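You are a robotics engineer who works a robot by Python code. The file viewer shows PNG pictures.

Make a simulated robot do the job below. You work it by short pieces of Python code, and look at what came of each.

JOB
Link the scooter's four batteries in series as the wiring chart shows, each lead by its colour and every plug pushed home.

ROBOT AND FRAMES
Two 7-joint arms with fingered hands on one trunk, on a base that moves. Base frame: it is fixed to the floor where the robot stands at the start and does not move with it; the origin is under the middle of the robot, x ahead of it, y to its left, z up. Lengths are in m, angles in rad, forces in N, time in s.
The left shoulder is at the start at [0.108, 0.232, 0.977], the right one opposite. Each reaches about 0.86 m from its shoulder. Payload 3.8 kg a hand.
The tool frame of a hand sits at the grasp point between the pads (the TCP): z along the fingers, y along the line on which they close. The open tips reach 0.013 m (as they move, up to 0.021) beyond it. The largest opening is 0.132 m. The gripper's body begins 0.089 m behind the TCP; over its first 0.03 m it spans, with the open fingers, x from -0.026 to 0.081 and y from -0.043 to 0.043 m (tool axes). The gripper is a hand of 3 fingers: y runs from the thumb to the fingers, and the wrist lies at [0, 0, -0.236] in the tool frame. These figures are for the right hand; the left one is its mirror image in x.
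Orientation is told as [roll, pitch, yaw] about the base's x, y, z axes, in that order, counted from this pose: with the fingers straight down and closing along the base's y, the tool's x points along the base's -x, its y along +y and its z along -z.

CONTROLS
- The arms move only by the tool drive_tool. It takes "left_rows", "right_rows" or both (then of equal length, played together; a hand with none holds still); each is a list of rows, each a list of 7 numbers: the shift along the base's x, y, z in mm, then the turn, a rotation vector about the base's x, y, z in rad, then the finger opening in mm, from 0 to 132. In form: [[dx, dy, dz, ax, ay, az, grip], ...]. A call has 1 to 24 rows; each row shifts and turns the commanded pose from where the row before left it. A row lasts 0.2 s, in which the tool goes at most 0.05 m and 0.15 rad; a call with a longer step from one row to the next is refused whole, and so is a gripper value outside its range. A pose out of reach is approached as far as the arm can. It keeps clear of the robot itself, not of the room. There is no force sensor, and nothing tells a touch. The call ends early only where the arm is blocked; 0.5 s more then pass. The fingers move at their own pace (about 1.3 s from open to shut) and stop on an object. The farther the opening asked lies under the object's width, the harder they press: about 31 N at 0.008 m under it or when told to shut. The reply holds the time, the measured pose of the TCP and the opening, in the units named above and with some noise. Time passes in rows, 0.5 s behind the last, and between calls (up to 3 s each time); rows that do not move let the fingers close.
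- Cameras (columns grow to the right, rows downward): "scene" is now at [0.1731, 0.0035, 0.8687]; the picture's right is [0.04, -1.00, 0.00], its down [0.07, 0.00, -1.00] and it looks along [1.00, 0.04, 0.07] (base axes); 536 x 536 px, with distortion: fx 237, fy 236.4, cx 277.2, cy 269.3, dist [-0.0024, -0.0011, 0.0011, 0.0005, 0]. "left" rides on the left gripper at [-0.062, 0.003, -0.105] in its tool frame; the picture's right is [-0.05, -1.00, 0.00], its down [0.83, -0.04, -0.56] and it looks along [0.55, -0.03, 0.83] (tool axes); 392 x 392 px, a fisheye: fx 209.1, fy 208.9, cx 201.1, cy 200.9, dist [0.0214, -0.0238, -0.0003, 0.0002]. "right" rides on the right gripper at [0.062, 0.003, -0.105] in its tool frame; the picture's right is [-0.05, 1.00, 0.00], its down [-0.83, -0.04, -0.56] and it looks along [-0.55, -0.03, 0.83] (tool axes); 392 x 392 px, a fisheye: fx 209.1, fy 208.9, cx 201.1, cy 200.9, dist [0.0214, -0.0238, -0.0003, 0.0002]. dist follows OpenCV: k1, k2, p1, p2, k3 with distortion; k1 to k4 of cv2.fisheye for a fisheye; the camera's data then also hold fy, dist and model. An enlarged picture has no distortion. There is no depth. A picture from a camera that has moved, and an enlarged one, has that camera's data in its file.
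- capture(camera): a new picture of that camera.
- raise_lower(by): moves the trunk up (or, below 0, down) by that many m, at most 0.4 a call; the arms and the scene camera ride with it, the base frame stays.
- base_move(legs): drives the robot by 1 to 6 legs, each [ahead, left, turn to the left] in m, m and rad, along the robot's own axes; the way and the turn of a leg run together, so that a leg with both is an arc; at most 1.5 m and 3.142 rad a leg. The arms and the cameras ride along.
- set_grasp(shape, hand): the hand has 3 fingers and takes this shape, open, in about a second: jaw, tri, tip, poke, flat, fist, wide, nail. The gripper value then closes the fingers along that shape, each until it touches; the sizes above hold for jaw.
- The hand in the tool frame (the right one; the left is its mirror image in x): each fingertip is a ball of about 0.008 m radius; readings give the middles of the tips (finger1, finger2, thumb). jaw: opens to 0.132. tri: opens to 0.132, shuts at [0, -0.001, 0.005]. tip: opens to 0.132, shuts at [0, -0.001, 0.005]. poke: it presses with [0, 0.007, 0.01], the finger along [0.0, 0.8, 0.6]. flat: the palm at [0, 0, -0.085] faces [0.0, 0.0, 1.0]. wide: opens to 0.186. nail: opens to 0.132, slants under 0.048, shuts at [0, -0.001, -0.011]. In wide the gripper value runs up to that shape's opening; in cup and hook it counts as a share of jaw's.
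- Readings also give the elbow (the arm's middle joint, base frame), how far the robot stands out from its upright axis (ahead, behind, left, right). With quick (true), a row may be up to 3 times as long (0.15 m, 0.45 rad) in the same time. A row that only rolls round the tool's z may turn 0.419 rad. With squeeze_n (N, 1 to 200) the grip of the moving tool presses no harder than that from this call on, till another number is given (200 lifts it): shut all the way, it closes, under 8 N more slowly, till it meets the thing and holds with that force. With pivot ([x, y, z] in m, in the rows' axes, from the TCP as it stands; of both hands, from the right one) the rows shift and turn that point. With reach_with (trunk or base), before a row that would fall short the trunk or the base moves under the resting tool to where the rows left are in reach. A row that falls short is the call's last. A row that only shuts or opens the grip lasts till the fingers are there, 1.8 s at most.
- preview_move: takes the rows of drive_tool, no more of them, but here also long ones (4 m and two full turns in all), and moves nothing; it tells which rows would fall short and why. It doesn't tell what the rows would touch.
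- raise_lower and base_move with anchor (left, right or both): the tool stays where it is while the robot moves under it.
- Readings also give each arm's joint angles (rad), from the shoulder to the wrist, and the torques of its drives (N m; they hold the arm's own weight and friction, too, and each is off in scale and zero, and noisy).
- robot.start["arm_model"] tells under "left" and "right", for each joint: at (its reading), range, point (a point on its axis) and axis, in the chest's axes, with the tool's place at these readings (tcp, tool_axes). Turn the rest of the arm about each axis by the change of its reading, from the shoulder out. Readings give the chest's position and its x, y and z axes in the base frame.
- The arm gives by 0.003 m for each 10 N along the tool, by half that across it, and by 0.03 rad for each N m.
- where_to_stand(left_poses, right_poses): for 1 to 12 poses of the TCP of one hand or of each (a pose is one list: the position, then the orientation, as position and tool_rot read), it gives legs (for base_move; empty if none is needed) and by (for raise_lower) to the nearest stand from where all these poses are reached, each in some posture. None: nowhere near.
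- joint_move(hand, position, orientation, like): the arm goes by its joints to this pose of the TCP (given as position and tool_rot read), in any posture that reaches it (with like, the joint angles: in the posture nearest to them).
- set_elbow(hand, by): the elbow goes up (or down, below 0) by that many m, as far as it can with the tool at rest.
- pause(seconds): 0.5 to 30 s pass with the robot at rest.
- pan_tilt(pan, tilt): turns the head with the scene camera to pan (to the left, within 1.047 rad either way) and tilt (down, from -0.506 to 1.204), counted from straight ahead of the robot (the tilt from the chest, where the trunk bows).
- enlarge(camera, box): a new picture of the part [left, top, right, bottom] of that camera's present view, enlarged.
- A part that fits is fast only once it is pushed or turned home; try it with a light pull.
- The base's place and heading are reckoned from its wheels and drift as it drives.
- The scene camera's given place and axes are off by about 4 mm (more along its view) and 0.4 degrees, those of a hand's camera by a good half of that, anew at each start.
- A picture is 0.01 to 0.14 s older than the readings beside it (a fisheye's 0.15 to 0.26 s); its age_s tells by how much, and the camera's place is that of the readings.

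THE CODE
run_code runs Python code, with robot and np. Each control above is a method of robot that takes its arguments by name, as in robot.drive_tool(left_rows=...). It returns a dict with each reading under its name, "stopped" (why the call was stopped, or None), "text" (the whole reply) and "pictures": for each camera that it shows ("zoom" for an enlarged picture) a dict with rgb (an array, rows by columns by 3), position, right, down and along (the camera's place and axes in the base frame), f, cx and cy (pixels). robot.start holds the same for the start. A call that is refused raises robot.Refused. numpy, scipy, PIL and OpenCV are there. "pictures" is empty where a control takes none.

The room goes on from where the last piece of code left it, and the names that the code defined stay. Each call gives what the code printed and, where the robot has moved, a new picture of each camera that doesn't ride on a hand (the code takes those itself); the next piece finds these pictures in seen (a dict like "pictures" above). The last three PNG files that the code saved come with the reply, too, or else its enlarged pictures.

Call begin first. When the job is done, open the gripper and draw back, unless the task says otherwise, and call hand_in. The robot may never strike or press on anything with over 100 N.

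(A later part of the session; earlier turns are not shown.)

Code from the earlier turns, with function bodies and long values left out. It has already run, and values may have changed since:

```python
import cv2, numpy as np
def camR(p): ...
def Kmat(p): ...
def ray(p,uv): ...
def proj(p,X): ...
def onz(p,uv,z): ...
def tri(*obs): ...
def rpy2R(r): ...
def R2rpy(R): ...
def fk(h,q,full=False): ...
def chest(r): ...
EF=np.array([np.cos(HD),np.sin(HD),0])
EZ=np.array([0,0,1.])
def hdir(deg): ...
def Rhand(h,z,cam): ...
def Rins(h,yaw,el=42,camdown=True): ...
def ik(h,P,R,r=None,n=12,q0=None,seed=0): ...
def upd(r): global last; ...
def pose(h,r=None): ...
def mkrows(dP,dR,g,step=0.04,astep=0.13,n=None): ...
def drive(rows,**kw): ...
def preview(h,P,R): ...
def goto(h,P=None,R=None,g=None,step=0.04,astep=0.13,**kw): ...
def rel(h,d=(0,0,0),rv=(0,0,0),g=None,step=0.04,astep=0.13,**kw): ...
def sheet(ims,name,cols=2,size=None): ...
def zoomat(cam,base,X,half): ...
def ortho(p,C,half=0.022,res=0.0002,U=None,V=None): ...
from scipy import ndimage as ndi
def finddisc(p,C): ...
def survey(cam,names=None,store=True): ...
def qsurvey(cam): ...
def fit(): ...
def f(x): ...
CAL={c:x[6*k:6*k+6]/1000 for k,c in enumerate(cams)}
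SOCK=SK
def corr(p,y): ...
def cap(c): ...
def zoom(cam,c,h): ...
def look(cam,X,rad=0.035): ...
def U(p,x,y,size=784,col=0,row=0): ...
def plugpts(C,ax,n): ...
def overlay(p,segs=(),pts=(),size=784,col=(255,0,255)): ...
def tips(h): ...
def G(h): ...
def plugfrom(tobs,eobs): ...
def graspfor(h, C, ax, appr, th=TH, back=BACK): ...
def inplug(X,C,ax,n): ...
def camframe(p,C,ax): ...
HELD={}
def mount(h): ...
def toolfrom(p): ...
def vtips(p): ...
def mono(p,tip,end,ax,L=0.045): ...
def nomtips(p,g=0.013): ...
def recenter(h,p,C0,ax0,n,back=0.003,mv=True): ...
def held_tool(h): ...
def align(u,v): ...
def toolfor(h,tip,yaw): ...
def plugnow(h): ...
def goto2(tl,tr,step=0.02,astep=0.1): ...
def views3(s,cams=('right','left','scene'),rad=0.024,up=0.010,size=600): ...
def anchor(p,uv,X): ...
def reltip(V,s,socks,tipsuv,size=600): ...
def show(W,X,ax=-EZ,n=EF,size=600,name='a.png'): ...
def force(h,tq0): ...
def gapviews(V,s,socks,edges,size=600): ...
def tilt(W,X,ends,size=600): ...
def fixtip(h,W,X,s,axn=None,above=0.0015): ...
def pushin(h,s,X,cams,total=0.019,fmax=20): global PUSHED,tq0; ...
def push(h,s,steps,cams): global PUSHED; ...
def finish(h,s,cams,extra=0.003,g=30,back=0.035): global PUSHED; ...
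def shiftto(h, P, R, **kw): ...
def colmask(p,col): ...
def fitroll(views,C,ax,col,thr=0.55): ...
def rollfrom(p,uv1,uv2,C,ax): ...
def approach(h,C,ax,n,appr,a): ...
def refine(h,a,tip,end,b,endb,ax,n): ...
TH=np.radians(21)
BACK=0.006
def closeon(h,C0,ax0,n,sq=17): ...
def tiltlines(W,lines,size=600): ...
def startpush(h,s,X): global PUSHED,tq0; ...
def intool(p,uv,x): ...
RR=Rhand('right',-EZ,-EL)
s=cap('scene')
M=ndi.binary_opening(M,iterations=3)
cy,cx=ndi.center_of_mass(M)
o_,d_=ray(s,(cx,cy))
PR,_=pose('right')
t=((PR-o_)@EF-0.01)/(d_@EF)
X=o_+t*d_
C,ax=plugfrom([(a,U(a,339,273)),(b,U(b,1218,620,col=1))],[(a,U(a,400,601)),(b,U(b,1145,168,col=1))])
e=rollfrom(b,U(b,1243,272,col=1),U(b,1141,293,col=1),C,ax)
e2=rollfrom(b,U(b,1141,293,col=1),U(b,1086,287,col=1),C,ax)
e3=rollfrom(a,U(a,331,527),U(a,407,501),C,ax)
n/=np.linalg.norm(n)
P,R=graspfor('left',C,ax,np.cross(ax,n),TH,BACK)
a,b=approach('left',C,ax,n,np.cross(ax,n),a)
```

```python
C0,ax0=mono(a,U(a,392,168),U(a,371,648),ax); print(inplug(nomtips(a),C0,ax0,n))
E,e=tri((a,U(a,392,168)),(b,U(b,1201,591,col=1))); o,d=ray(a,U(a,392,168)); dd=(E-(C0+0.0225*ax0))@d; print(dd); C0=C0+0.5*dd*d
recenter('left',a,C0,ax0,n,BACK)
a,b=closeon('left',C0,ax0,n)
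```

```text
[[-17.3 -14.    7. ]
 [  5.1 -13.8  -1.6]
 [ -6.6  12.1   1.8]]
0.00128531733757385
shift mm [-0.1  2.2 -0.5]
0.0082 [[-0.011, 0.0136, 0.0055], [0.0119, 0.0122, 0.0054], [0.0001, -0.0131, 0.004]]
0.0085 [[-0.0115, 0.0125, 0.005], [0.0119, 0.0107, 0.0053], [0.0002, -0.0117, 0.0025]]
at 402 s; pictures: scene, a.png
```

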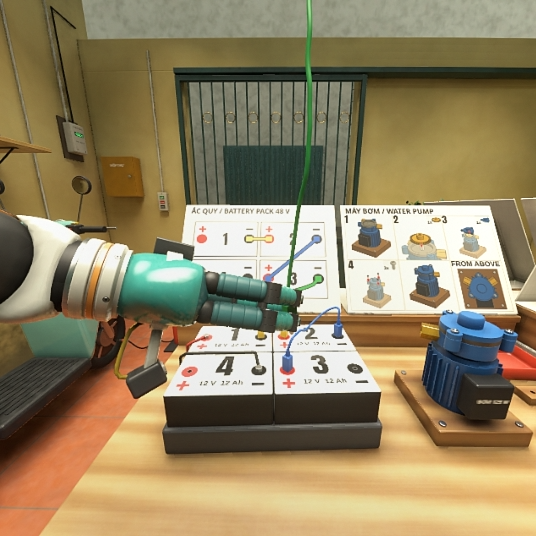

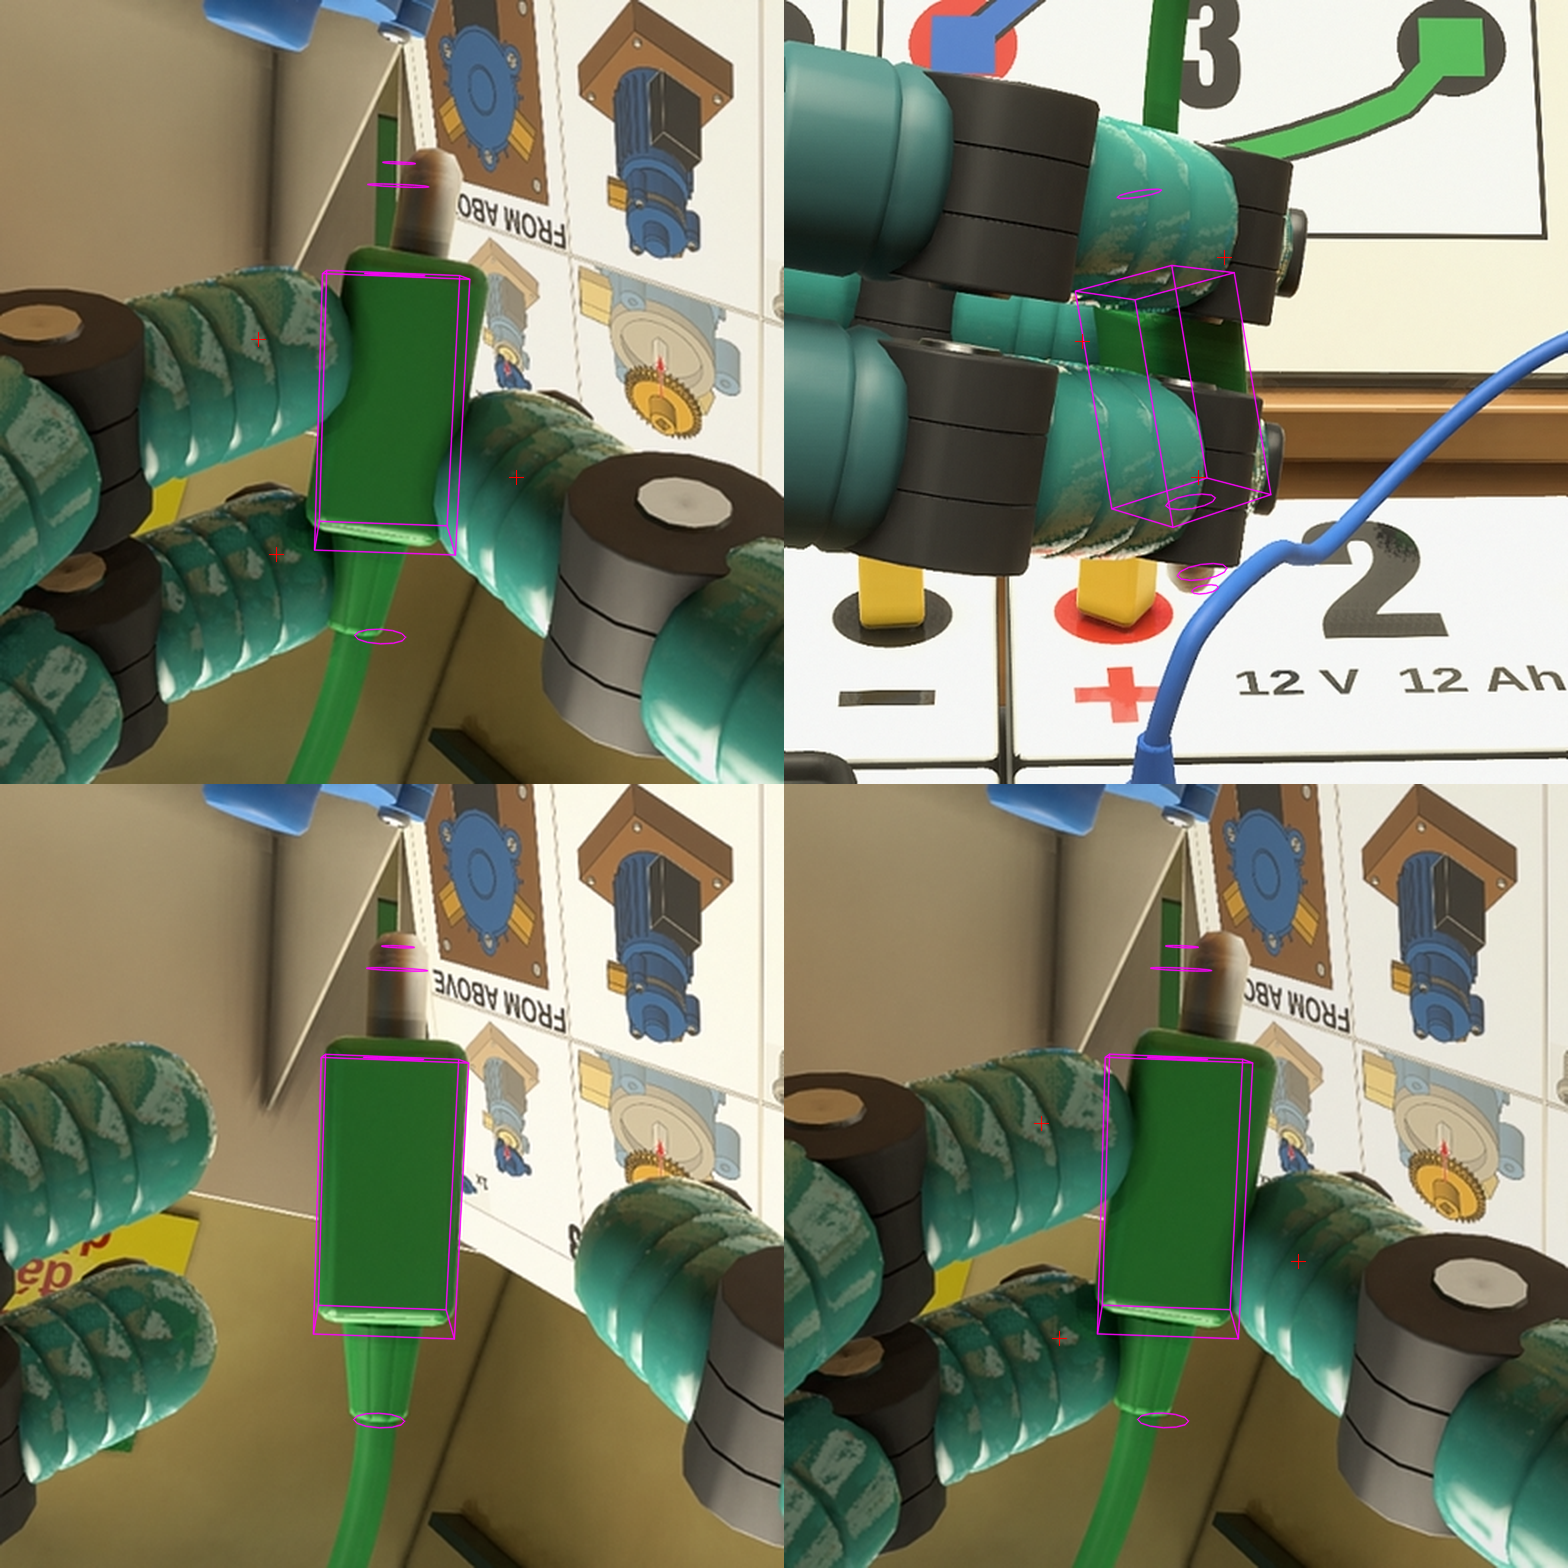

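```python
C1,ax1=mono(a,U(a,434,151),U(a,355,632),ax0); HELD['left']=camframe(a,C1,ax1); print(held_tool('left'))
print(preview('left',*toolfor('left',[0.745,-0.08,1.21],-70))['text'])
goto2(toolfor('left',[0.745,-0.08,1.05],-66),([0.745,-0.27,1.24],RR),step=0.015)
goto2(toolfor('left',[0.745,-0.08,1.15],-68),([0.745,-0.29,1.13],RR),step=0.015)
goto2(toolfor('left',[0.745,-0.08,1.21],-70),([0.74,-0.21,1.05],RR),step=0.012)
s1=cap('scene')
rel('right',g=30); rel('right',[0,-0.04,0.03],step=0.02); upd(robot.pause(seconds=8))
sheet([s1,cap('right')],'a.png',size=700)
```

```text
(array([-0.0058,  0.    ,  0.0053]), array([-0.929 , -0.1128,  0.3524]))
every row is in reach
left fingertips at the last pose, as now bent (base frame): [[0.732, -0.081, 1.228], [0.738, -0.089, 1.251], [0.756, -0.078, 1.238]]
left at [ 0.7444 -0.0766  1.08  ] err mm [-0.5  0.3  0.3] deg [ 0.1 -0.2  0.3] q [ 1.7   1.34 -1.69  2.19  0.25  0.05 -0.1 ] open 0.0085
right at [ 0.7454 -0.2677  1.2411] err mm [0.4 2.3 1.1] deg [-0.1 -0.2  0. ] q [ 2.17  0.99 -1.41  1.37 -1.06  1.85  0.9 ] open 0.0097
left at [ 0.7458 -0.0766  1.1813] err mm [0.8 0.3 1.6] deg [ 0.  -0.1 -0. ] q [ 2.19  1.38 -1.98  2.13  0.26  0.24  0.14] open 0.0086
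right at [ 0.7457 -0.2914  1.1281] err mm [ 0.7 -1.4 -1.9] deg [-0.1 -0.2 -0.1] q [ 1.98  1.1  -1.45  1.63 -1.17  1.64  0.95] open 0.0096
left at [ 0.7451 -0.0772  1.2385] err mm [-0.  -0.3 -1.2] deg [ 0.1  0.1 -0.1] q [ 2.35  1.35 -2.07  2.03  0.24  0.39  0.27] open 0.0086
right at [ 0.7389 -0.2083  1.0496] err mm [-1.1  1.7 -0.4] deg [0.3 0.1 0.1] q [ 1.89  0.9  -1.5   1.69 -1.24  1.46  1.14] open 0.0096
at 426 s; pictures: scene, a.png
```

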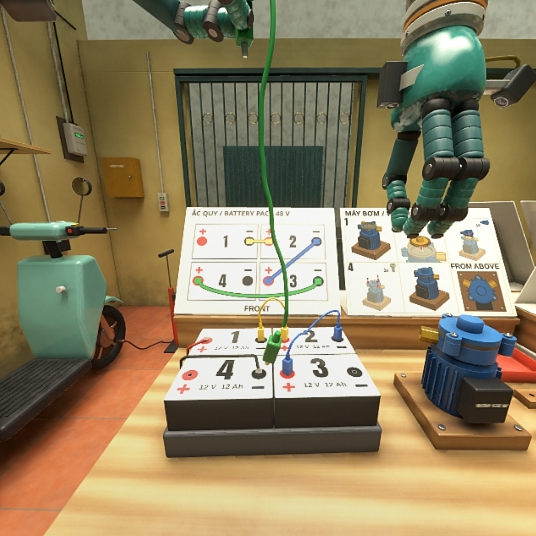

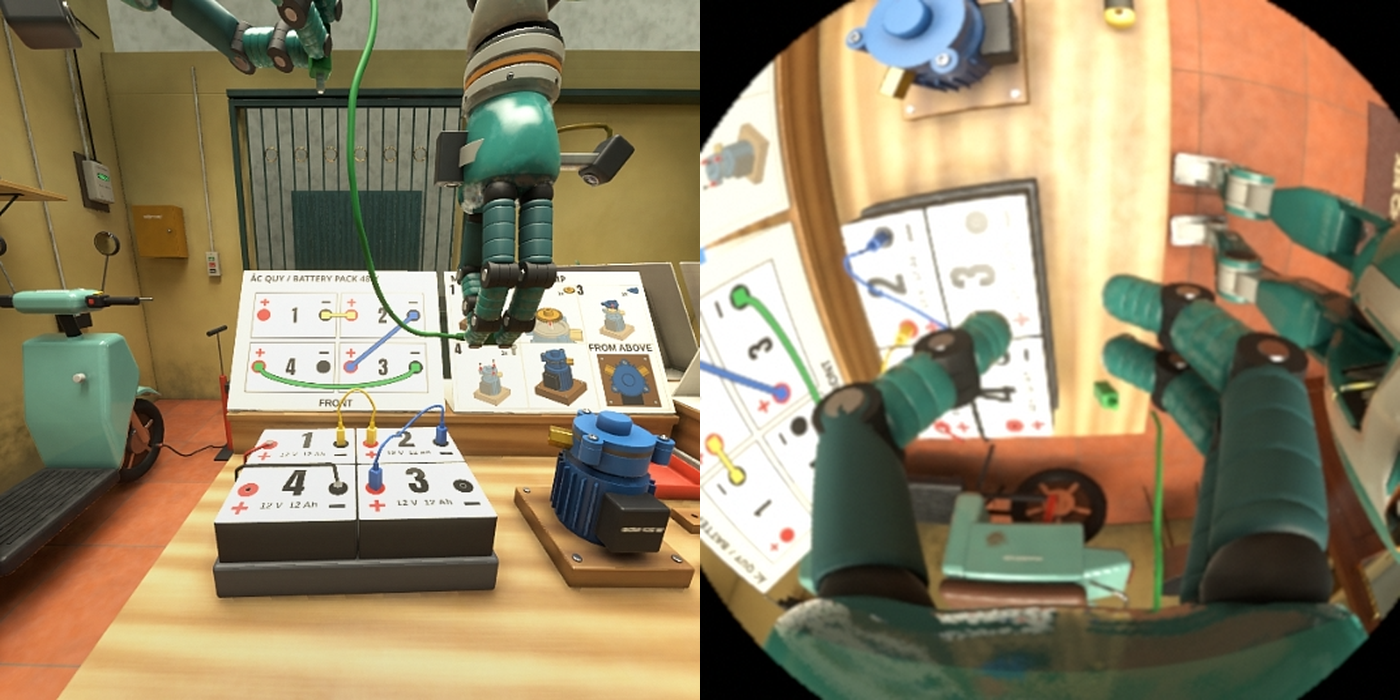

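```python
s=corr(seen['scene'],CAL['scene']); pr=cap('right'); X,e=tri((s,(272,349)),(pr,U(pr,1106,395,700,col=1))); print(X,e)
d=np.array([0.745-X[0],-0.02,0.03]); rel('left',d,step=0.004); X=X+d
R=Rins('right',85,25); goto('right',X-0.085*R[:,2],R,g=60,step=0.02); upd(robot.pause(seconds=6))
a=look('right',X,0.045); b=look('scene',X,0.04); sheet([a,b],'a.png',size=784)
```

```text
[ 0.7222 -0.106   0.9494] [0.0038 0.0038]
right at [ 0.7344 -0.2022  1.0162] err mm [ 3.5 -0.5  0.9] deg [-0.  -0.6  0.9] q [ 1.06  1.25 -1.06  1.85 -0.64  0.7   0.3 ] open 0.0595
at 444 s; pictures: scene, a.png
```

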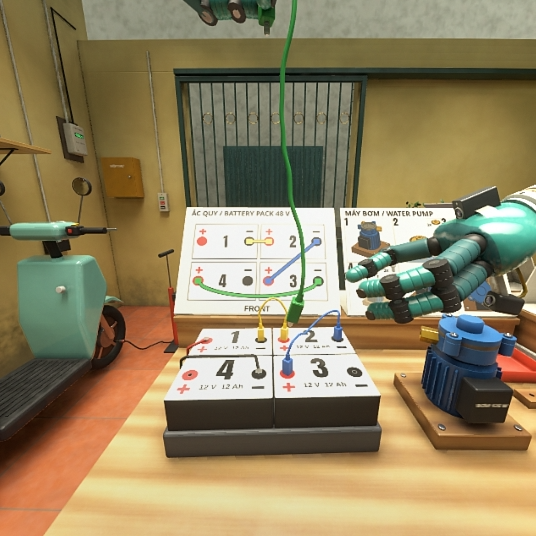

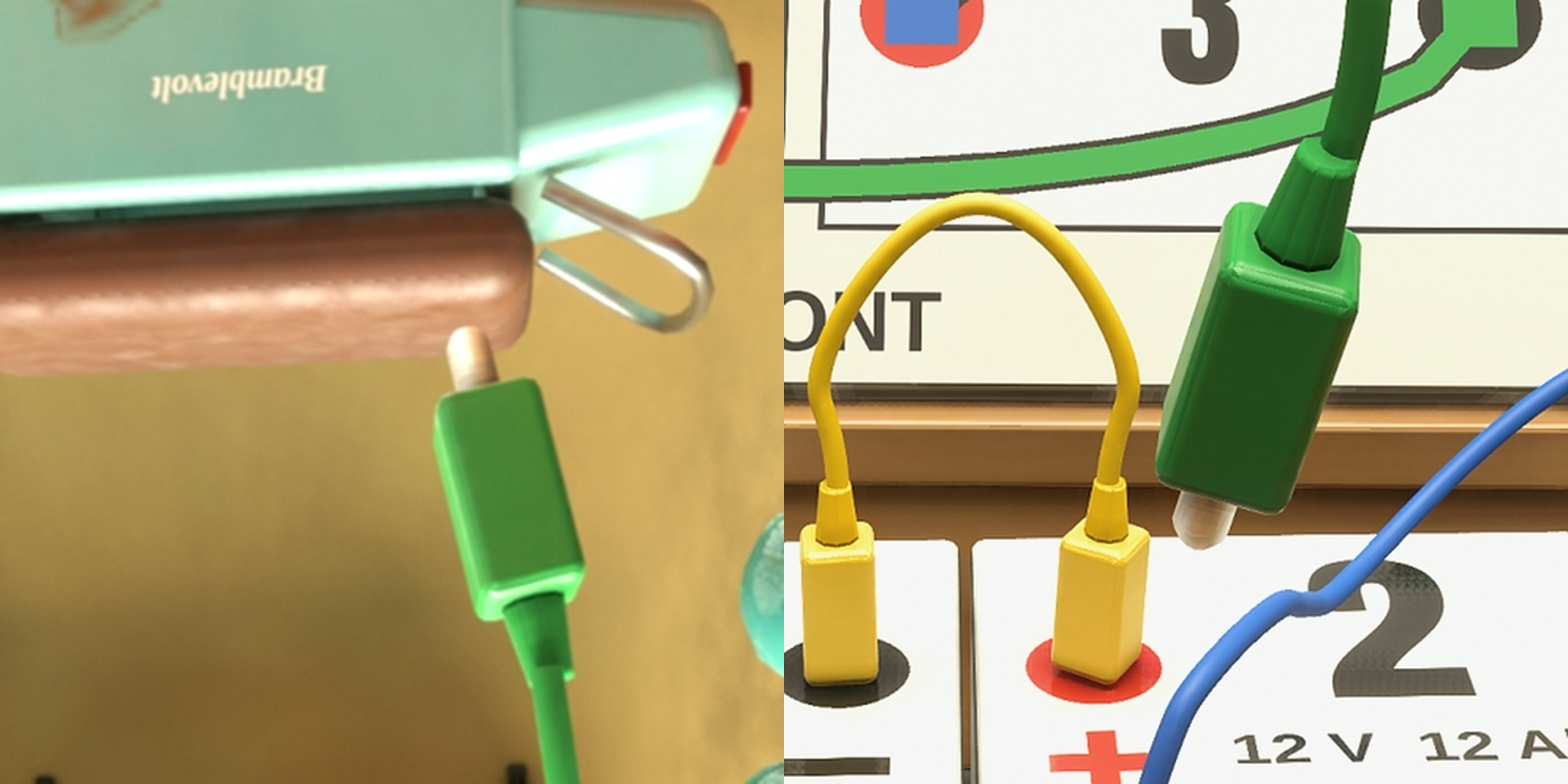

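```python
C,ax=plugfrom([(a,U(a,465,331)),(b,U(b,1197,542,col=1))],[(a,U(a,550,677)),(b,U(b,1331,149,col=1))])
e=rollfrom(b,U(b,1352,303,col=1),U(b,1228,270,col=1),C,ax)
e2=rollfrom(b,U(b,1228,270,col=1),U(b,1229,208,col=1),C,ax)
e3=rollfrom(a,U(a,582,570),U(a,488,592),C,ax)
n=(np.cross(e,-ax)+e2+e3)/3; n-=ax*(n@ax); n/=np.linalg.norm(n); print(n)
sheet([overlay(p,plugpts(C,ax,n)) for p in (a,b)],'a.png',size=784)
P,R=graspfor('right',C,ax,np.cross(-ax,n),TH,BACK); print(P,R[:,2],preview('right',P,R)['text'])
```

```text
tip [ 0.7348 -0.1267  0.9687] [0.4 0.4] end [ 0.725  -0.1365  1.011 ] [0.7 0.7] len 44.5 ax [ 0.22    0.2186 -0.9507]
edge 11.5 [0.1421 0.957  0.2529] yaw 87.1
edge 10.3 [ 0.9674 -0.1742  0.1838] yaw -4.6
edge 11.0 [ 0.9698 -0.1541  0.189 ] yaw -3.5
[ 0.9676 -0.173   0.1841]
[ 0.7276 -0.1378  0.9961] [ 0.1948  0.9749 -0.1077] every row is in reach
right fingertips at the last pose, as now bent (base frame): [[0.692, -0.129, 0.977], [0.689, -0.126, 1.001], [0.764, -0.142, 1.002]]
at 448 s; pictures: scene, a.png
```

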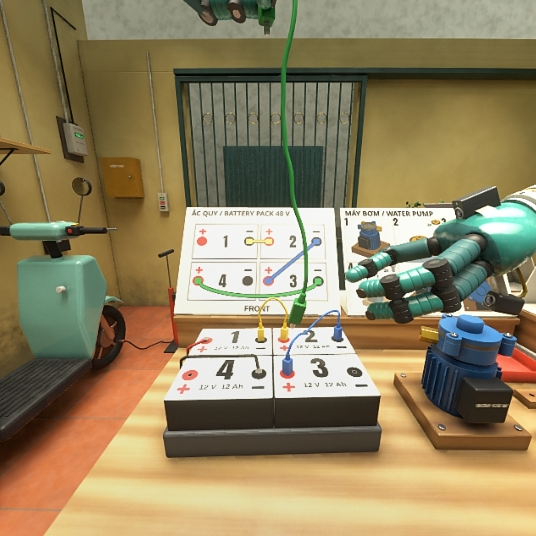

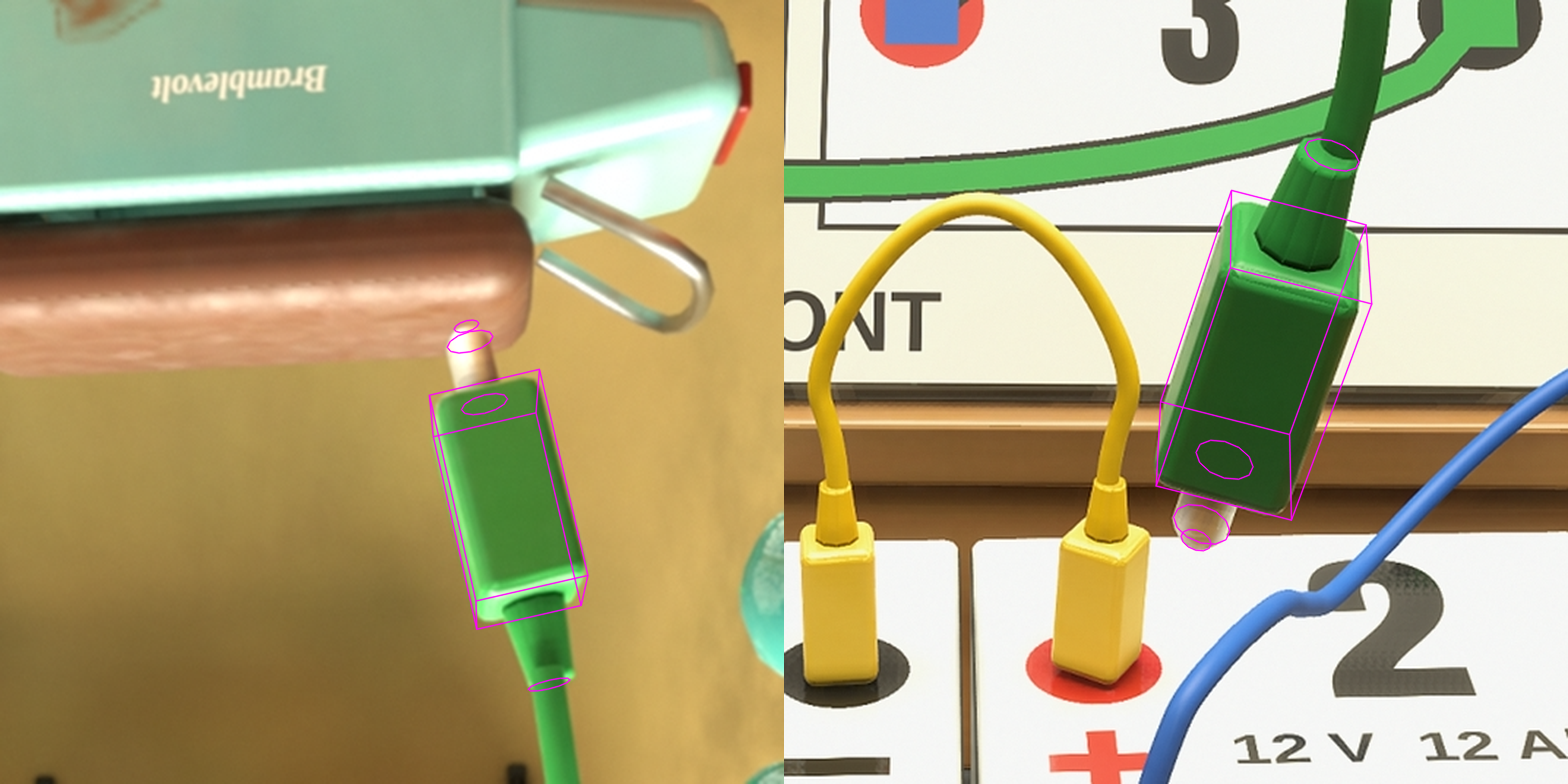

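```python
upd(robot.pause(seconds=5)); a,b=approach('right',C,ax,n,np.cross(-ax,n),a)
```

```text
[[  4.7 -14.5   3.9]
 [-17.7 -14.5  -4.8]
 [ -6.9  11.5   0.4]] [ 0.76  0.99 -0.87  1.83 -0.55  0.6  -0.14]
at 458 s; pictures: scene, a.png
```

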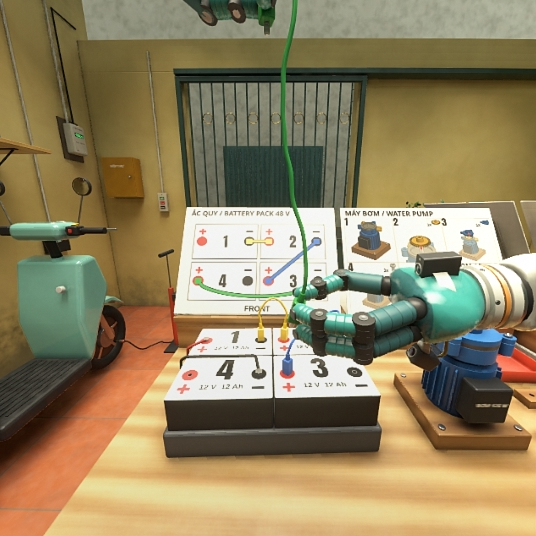

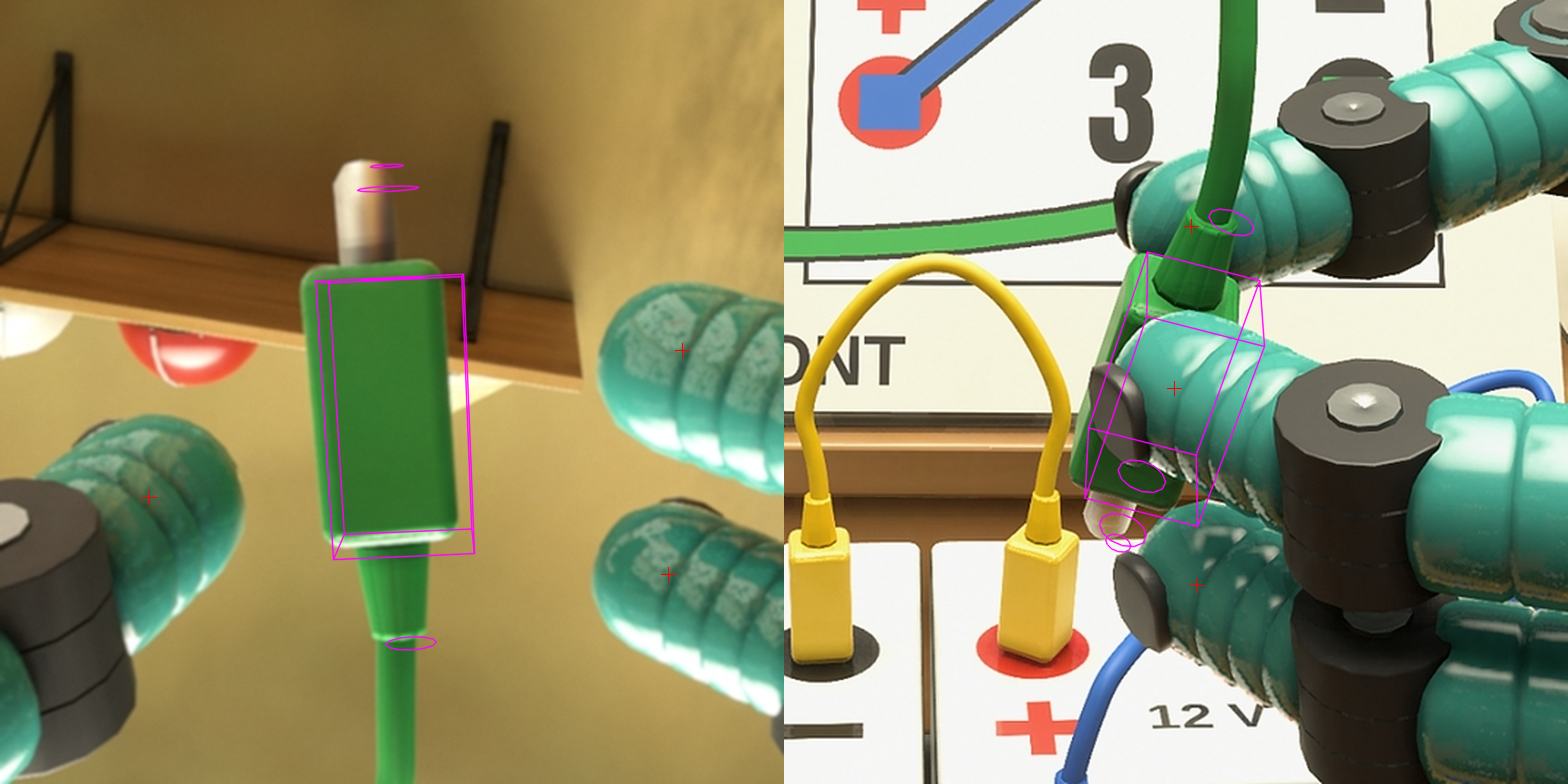

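```python
for i in range(6):
    p=look('scene',C,0.045); M=ndi.binary_opening(colmask(p,'green')>0.55,iterations=2); M[150:]=0; M[:,:270]=0; M[:,340:]=0; M[:60]=0
    q=look('right',C); N=ndi.binary_opening(colmask(q,'green')>0.75,iterations=6); N[:,:130]=0; N[:,260:]=0
    print(np.round(ndi.center_of_mass(M),1),np.round(ndi.center_of_mass(N),1),N.sum()); upd(robot.pause(seconds=0.5))
a=look('right',C); b=look('scene',C,0.045); sheet([overlay(p,plugpts(C,ax,n),vtips(a)) for p in (a,b)],'a.png',size=784)
```

```text
[113.  306.6] [227.4 191.5] 11528
[113.  306.7] [227.9 191.8] 11563
[113.  306.8] [227.7 191.7] 11536
[113.  306.8] [227.8 191.6] 11563
[113.  306.8] [227.7 191.6] 11552
[113.  306.7] [227.7 191.6] 11559
at 461 s; pictures: scene, a.png
```

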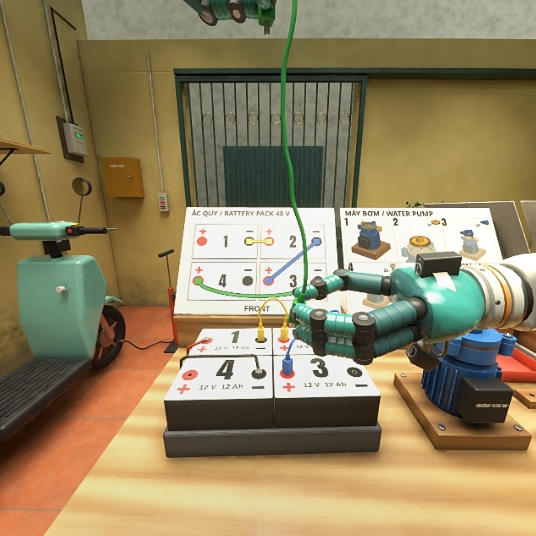

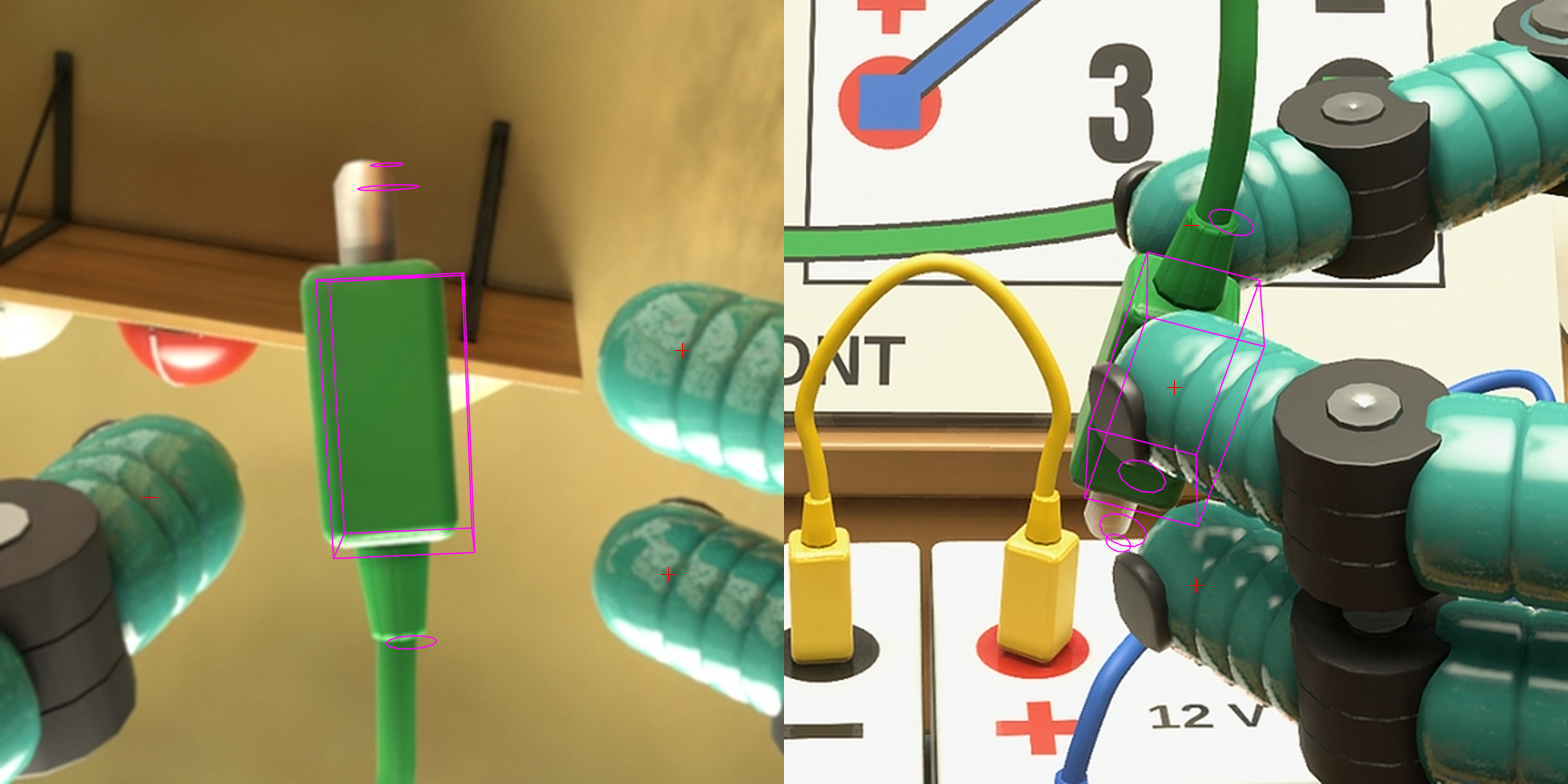

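```python
C0,ax0=refine('right',a,U(a,362,161),U(a,399,635),b,U(b,1212,218,col=1),ax,n)
recenter('right',a,C0,ax0,n,BACK)
a,b=closeon('right',C0,ax0,n)
```

```text
depth diff tri-mono mm 0.87
[[  3.8 -16.3   5.2]
 [-18.6 -15.8  -3.5]
 [ -7.2  10.    1.7]]
shift mm [ 3.3  0.5 -0.2]
0.0095 [[0.0128, 0.0129, 0.0047], [-0.0118, 0.0124, 0.0044], [-0.0001, -0.0122, 0.0042]]
0.0096 [[0.0116, 0.0121, 0.0052], [-0.0118, 0.0114, 0.0051], [0.0002, -0.0117, 0.0033]]
at 468 s; pictures: scene, a.png
```

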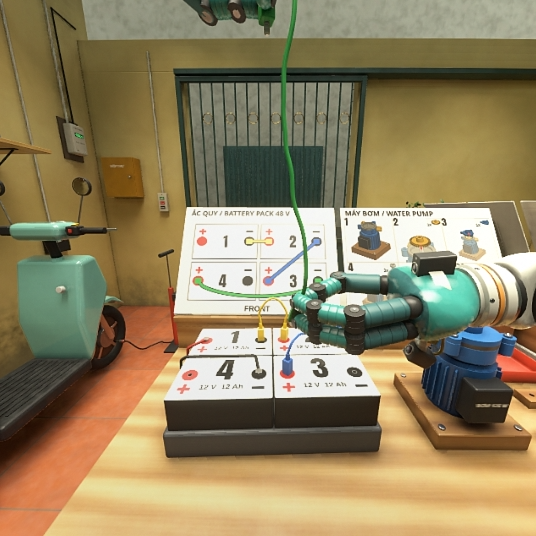

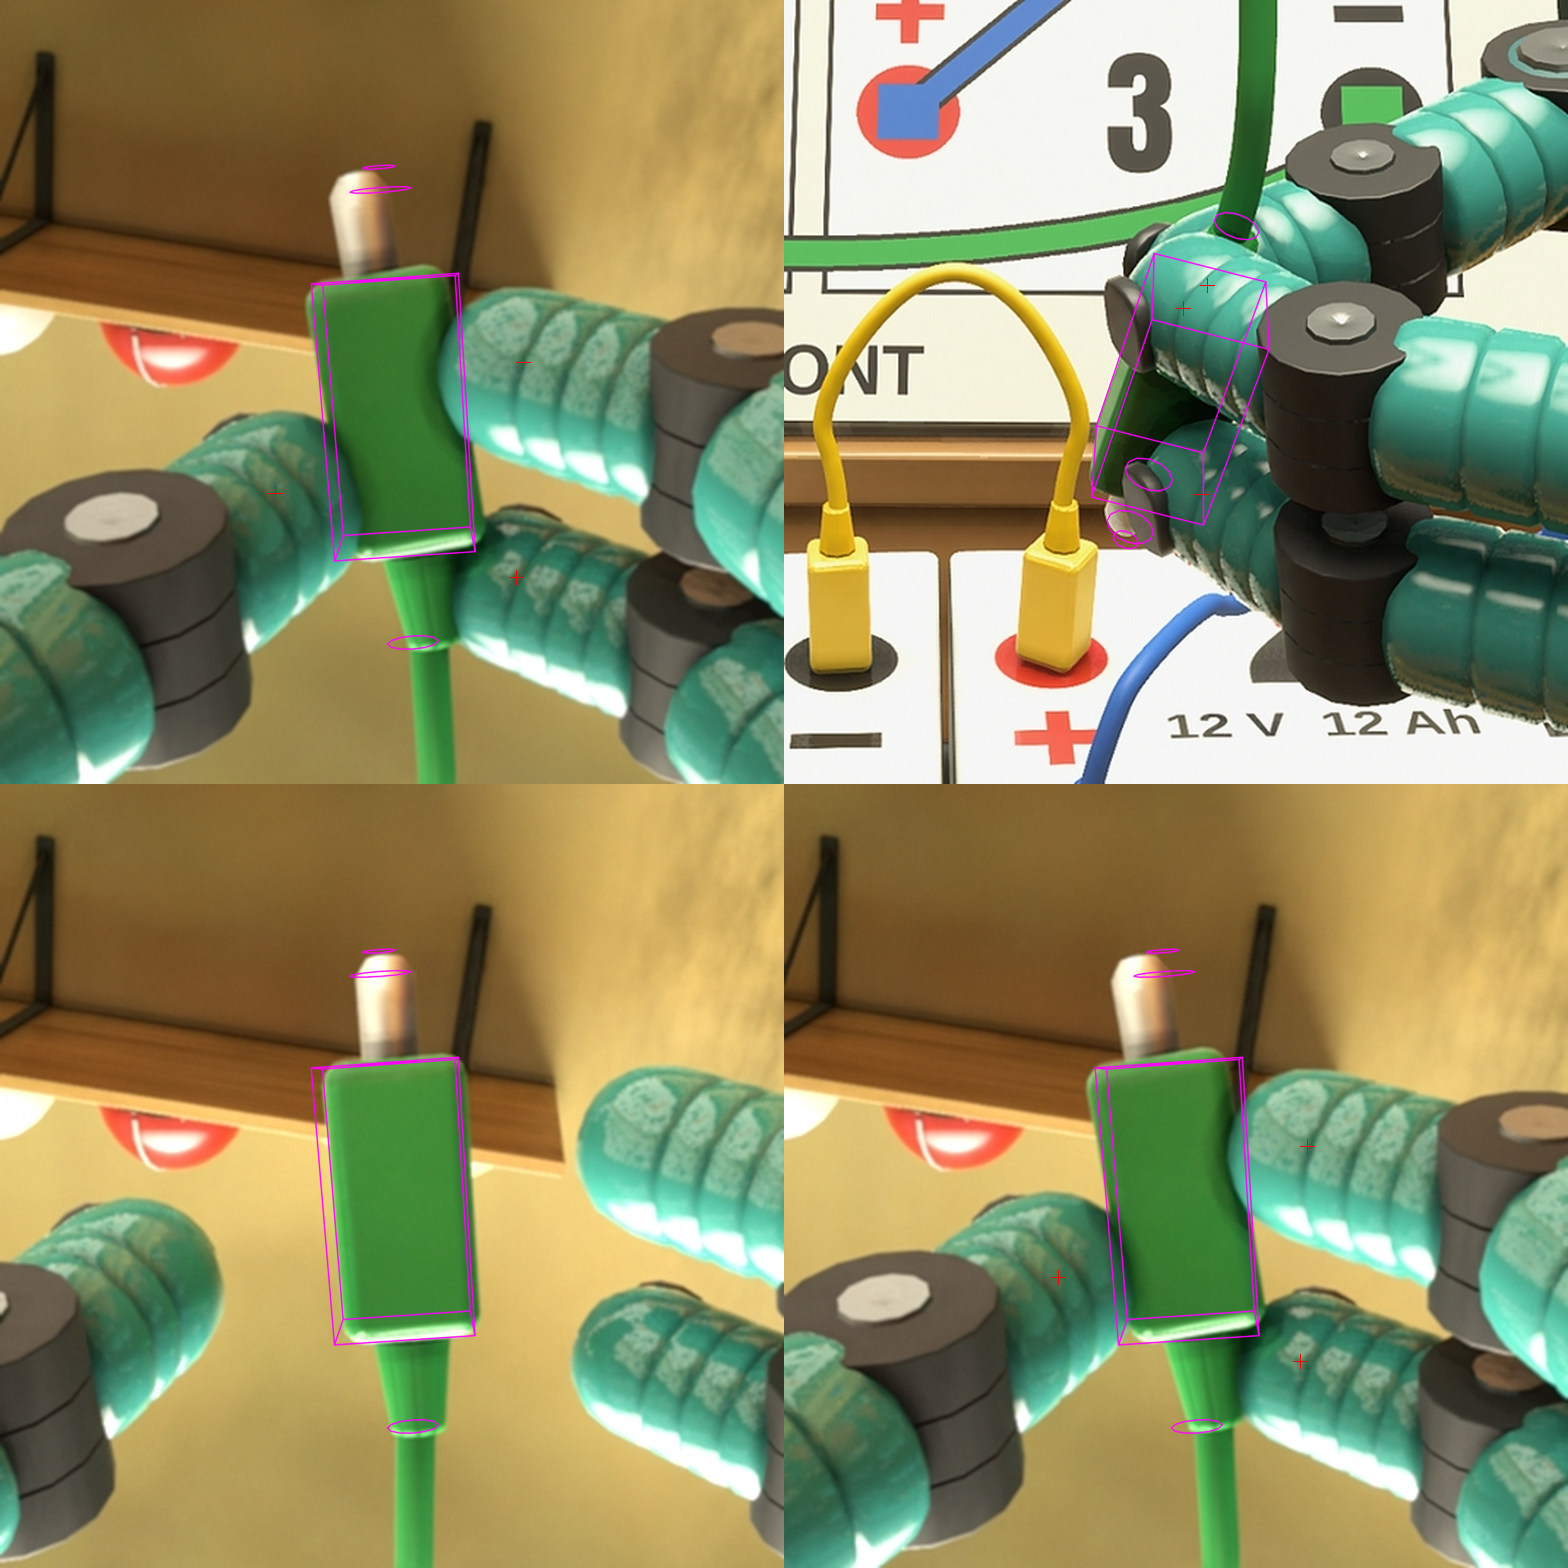

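```python
C1,ax1=mono(a,U(a,355,172),U(a,430,646),ax0); HELD['right']=camframe(a,C1,ax1); print(held_tool('right'))
goto2(toolfor('left',[0.755,-0.05,1.10],-66),toolfor('right',[0.75,-0.20,0.98],65),step=0.015)
goto2(toolfor('left',[0.79,-0.04,0.96],-62),toolfor('right',SOCK['m3']+EZ*0.10,45),step=0.015)
upd(robot.pan_tilt(pan=0,tilt=0.45))
goto2(toolfor('left',[0.79,-0.05,0.925],-62),toolfor('right',SOCK['m3']+EZ*0.04,45),step=0.012)
sheet([cap('left'),cap('right')],'a.png',size=784)
```

```text
(array([0.0061, 0.    , 0.006 ]), array([ 0.9289, -0.1083,  0.3542]))
left at [ 0.7581 -0.0464  1.129 ] err mm [ 3.2  0.5 -0.7] deg [-0.3  0.3 -0.3] q [ 1.9   1.42 -1.86  2.12  0.24  0.23  0.01] open 0.0086
right at [ 0.7485 -0.2019  1.0103] err mm [-0.6  1.5  0. ] deg [ 0.5 -0.3  0.2] q [ 1.08  1.34 -1.22  2.04 -0.56  0.24  0.44] open 0.0096
left at [ 0.7915 -0.0388  0.9913] err mm [ 1.8 -1.8  1.6] deg [ 0.3 -0.   0.2] q [ 1.31  1.27 -1.53  1.97  0.21  0.13 -0.28] open 0.0086
right at [ 0.8185 -0.2478  0.9718] err mm [ 1.5 -2.3  1.2] deg [ 0.3  0.1 -0.5] q [ 1.19  1.28 -1.45  1.96 -0.53 -0.14  0.51] open 0.0096
left at [ 0.7901 -0.0465  0.9542] err mm [ 0.4  0.5 -0.5] deg [-0.2 -0.1  0.2] q [ 1.18  1.19 -1.45  1.92  0.18  0.12 -0.34] open 0.0086
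right at [ 0.8158 -0.2455  0.9091] err mm [-1.2 -0.  -1.5] deg [-0.3  0.2 -0.1] q [ 0.97  1.17 -1.31  1.86 -0.65 -0.1   0.47] open 0.0096
at 477 s; pictures: scene, a.png
```

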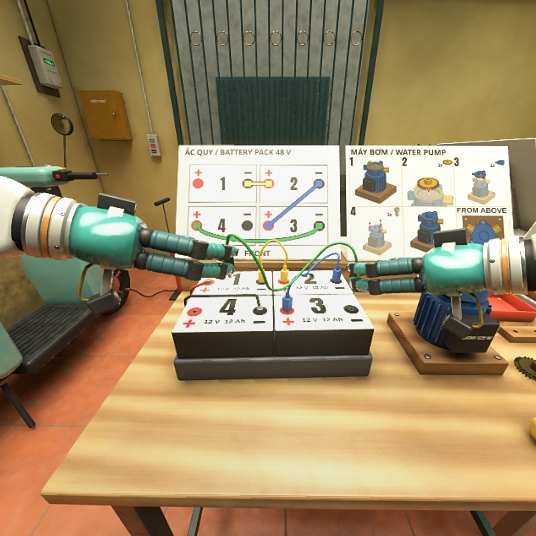

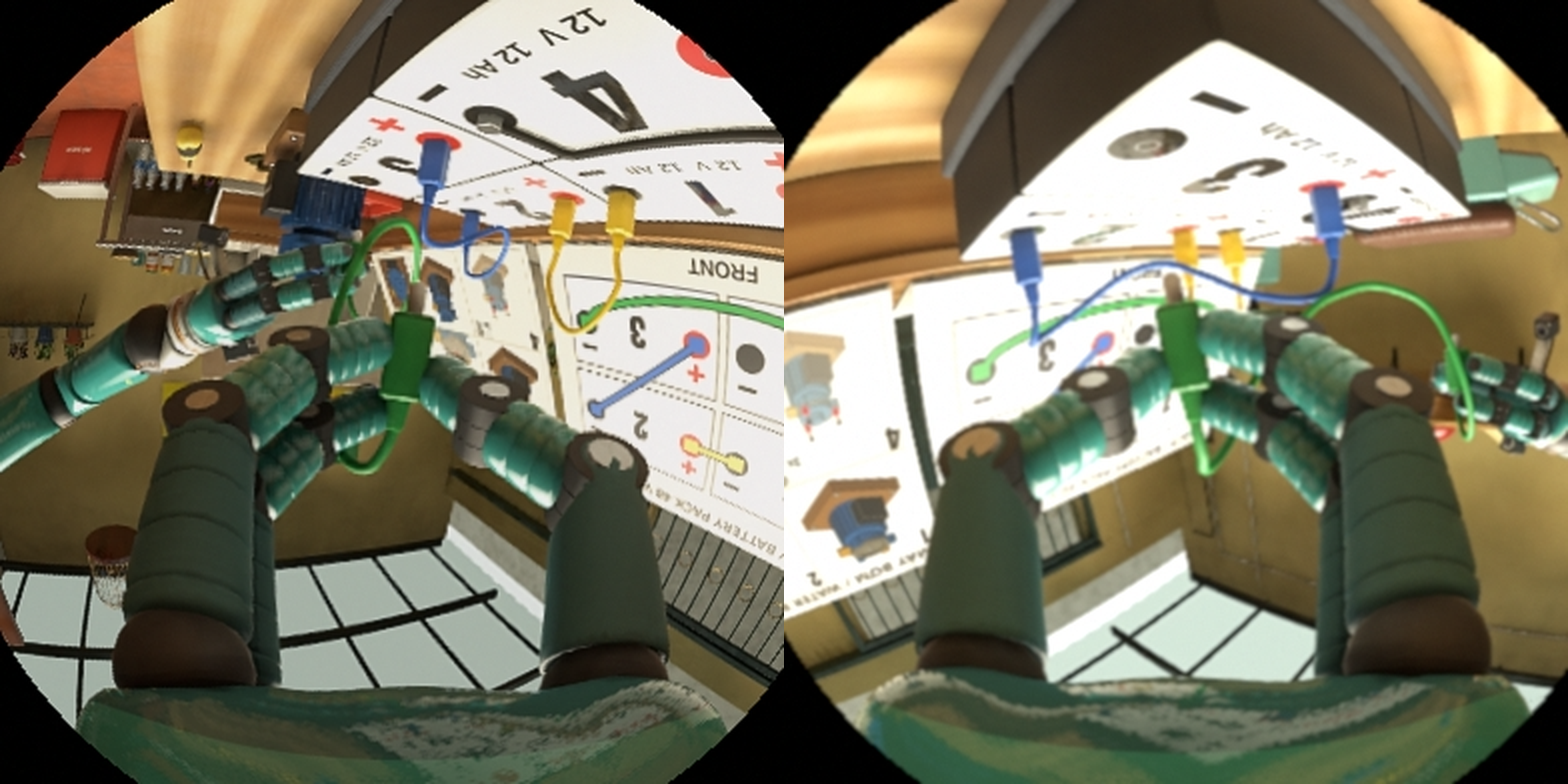

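```python
goto2(toolfor('left',[0.785,-0.05,0.925],-62),toolfor('right',SOCK['m3']+EZ*0.007,45),step=0.008)
upd(robot.pause(seconds=0.5))
V=views3('m3',('right','left','scene'),rad=0.032,up=0.022)
```

```text
left at [ 0.784  -0.0467  0.9533] err mm [-0.7  0.3 -1.4] deg [ 0.3 -0.   0. ] q [ 1.18  1.2  -1.46  1.94  0.18  0.1  -0.34] open 0.0086
right at [ 0.819  -0.2448  0.8772] err mm [ 2.   0.7 -0.4] deg [ 0.2  0.  -0.1] q [ 0.84  1.09 -1.2   1.78 -0.71 -0.05  0.44] open 0.0096
at 478 s; pictures: scene, a.png
```

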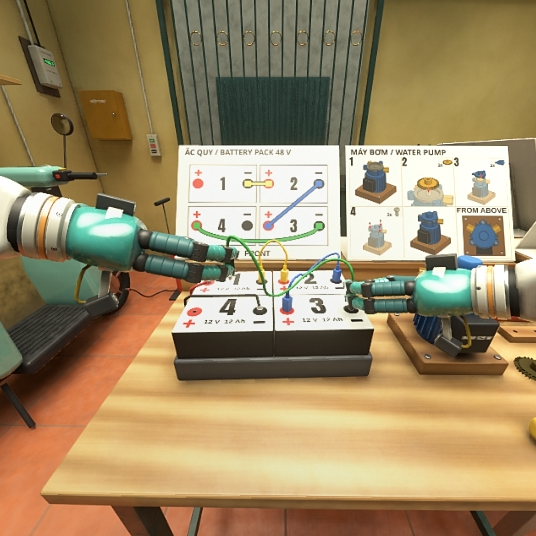

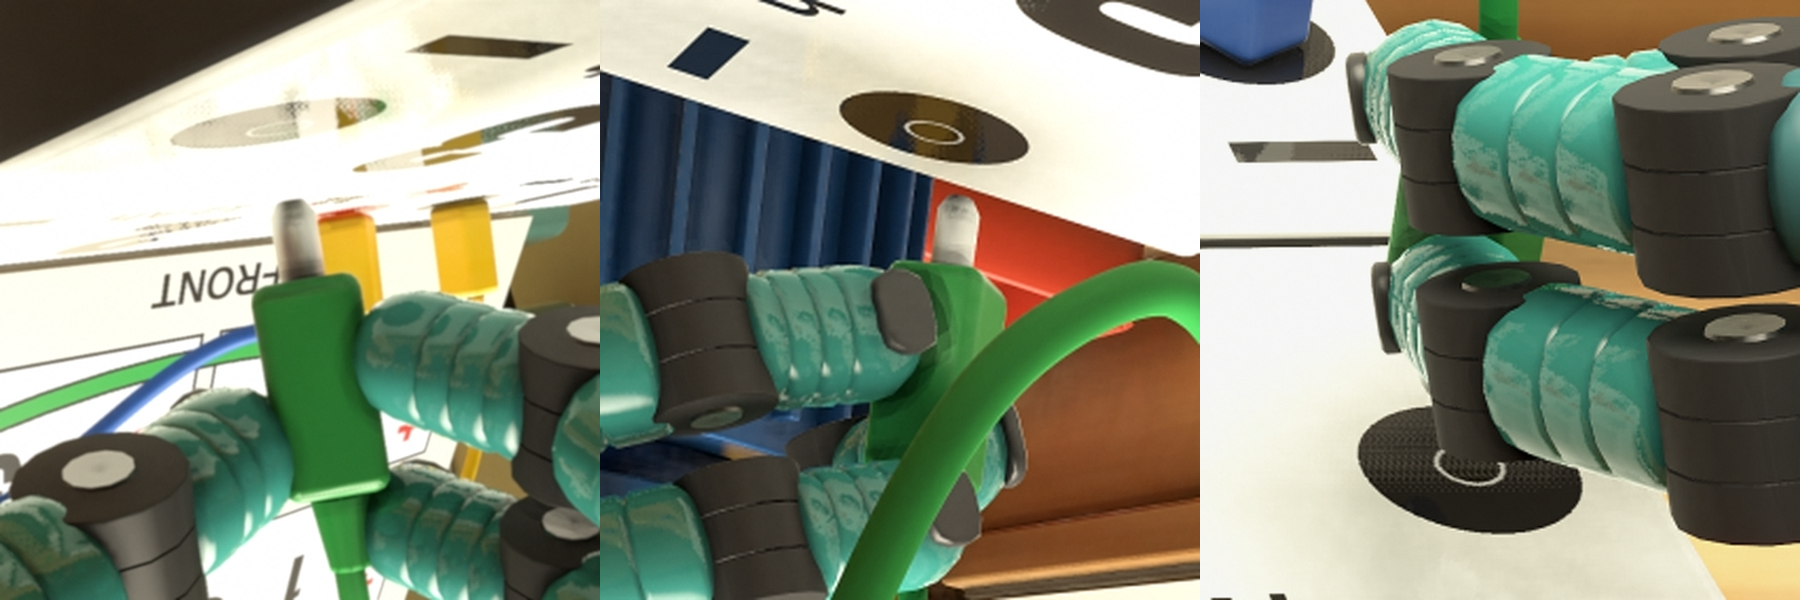

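```python
W,X=reltip(V[:2],'m3',[(279,126),(934,132)],[(291,202),(960,200)])
axn=tiltlines(W,[((291,202),(349,569)),((960,200),(914,592))]); show(W,X,axn,hdir(45),name='b.png')
fixtip('right',W,X,'m3',axn); V=views3('m3',('right','left'))
```

```text
tip rel socket mm [3.71 2.91 7.7 ] res [0.01 0.01]
axis [-0.0123 -0.0071 -0.9999]
at 480 s; pictures: scene, b.png, a.png
```

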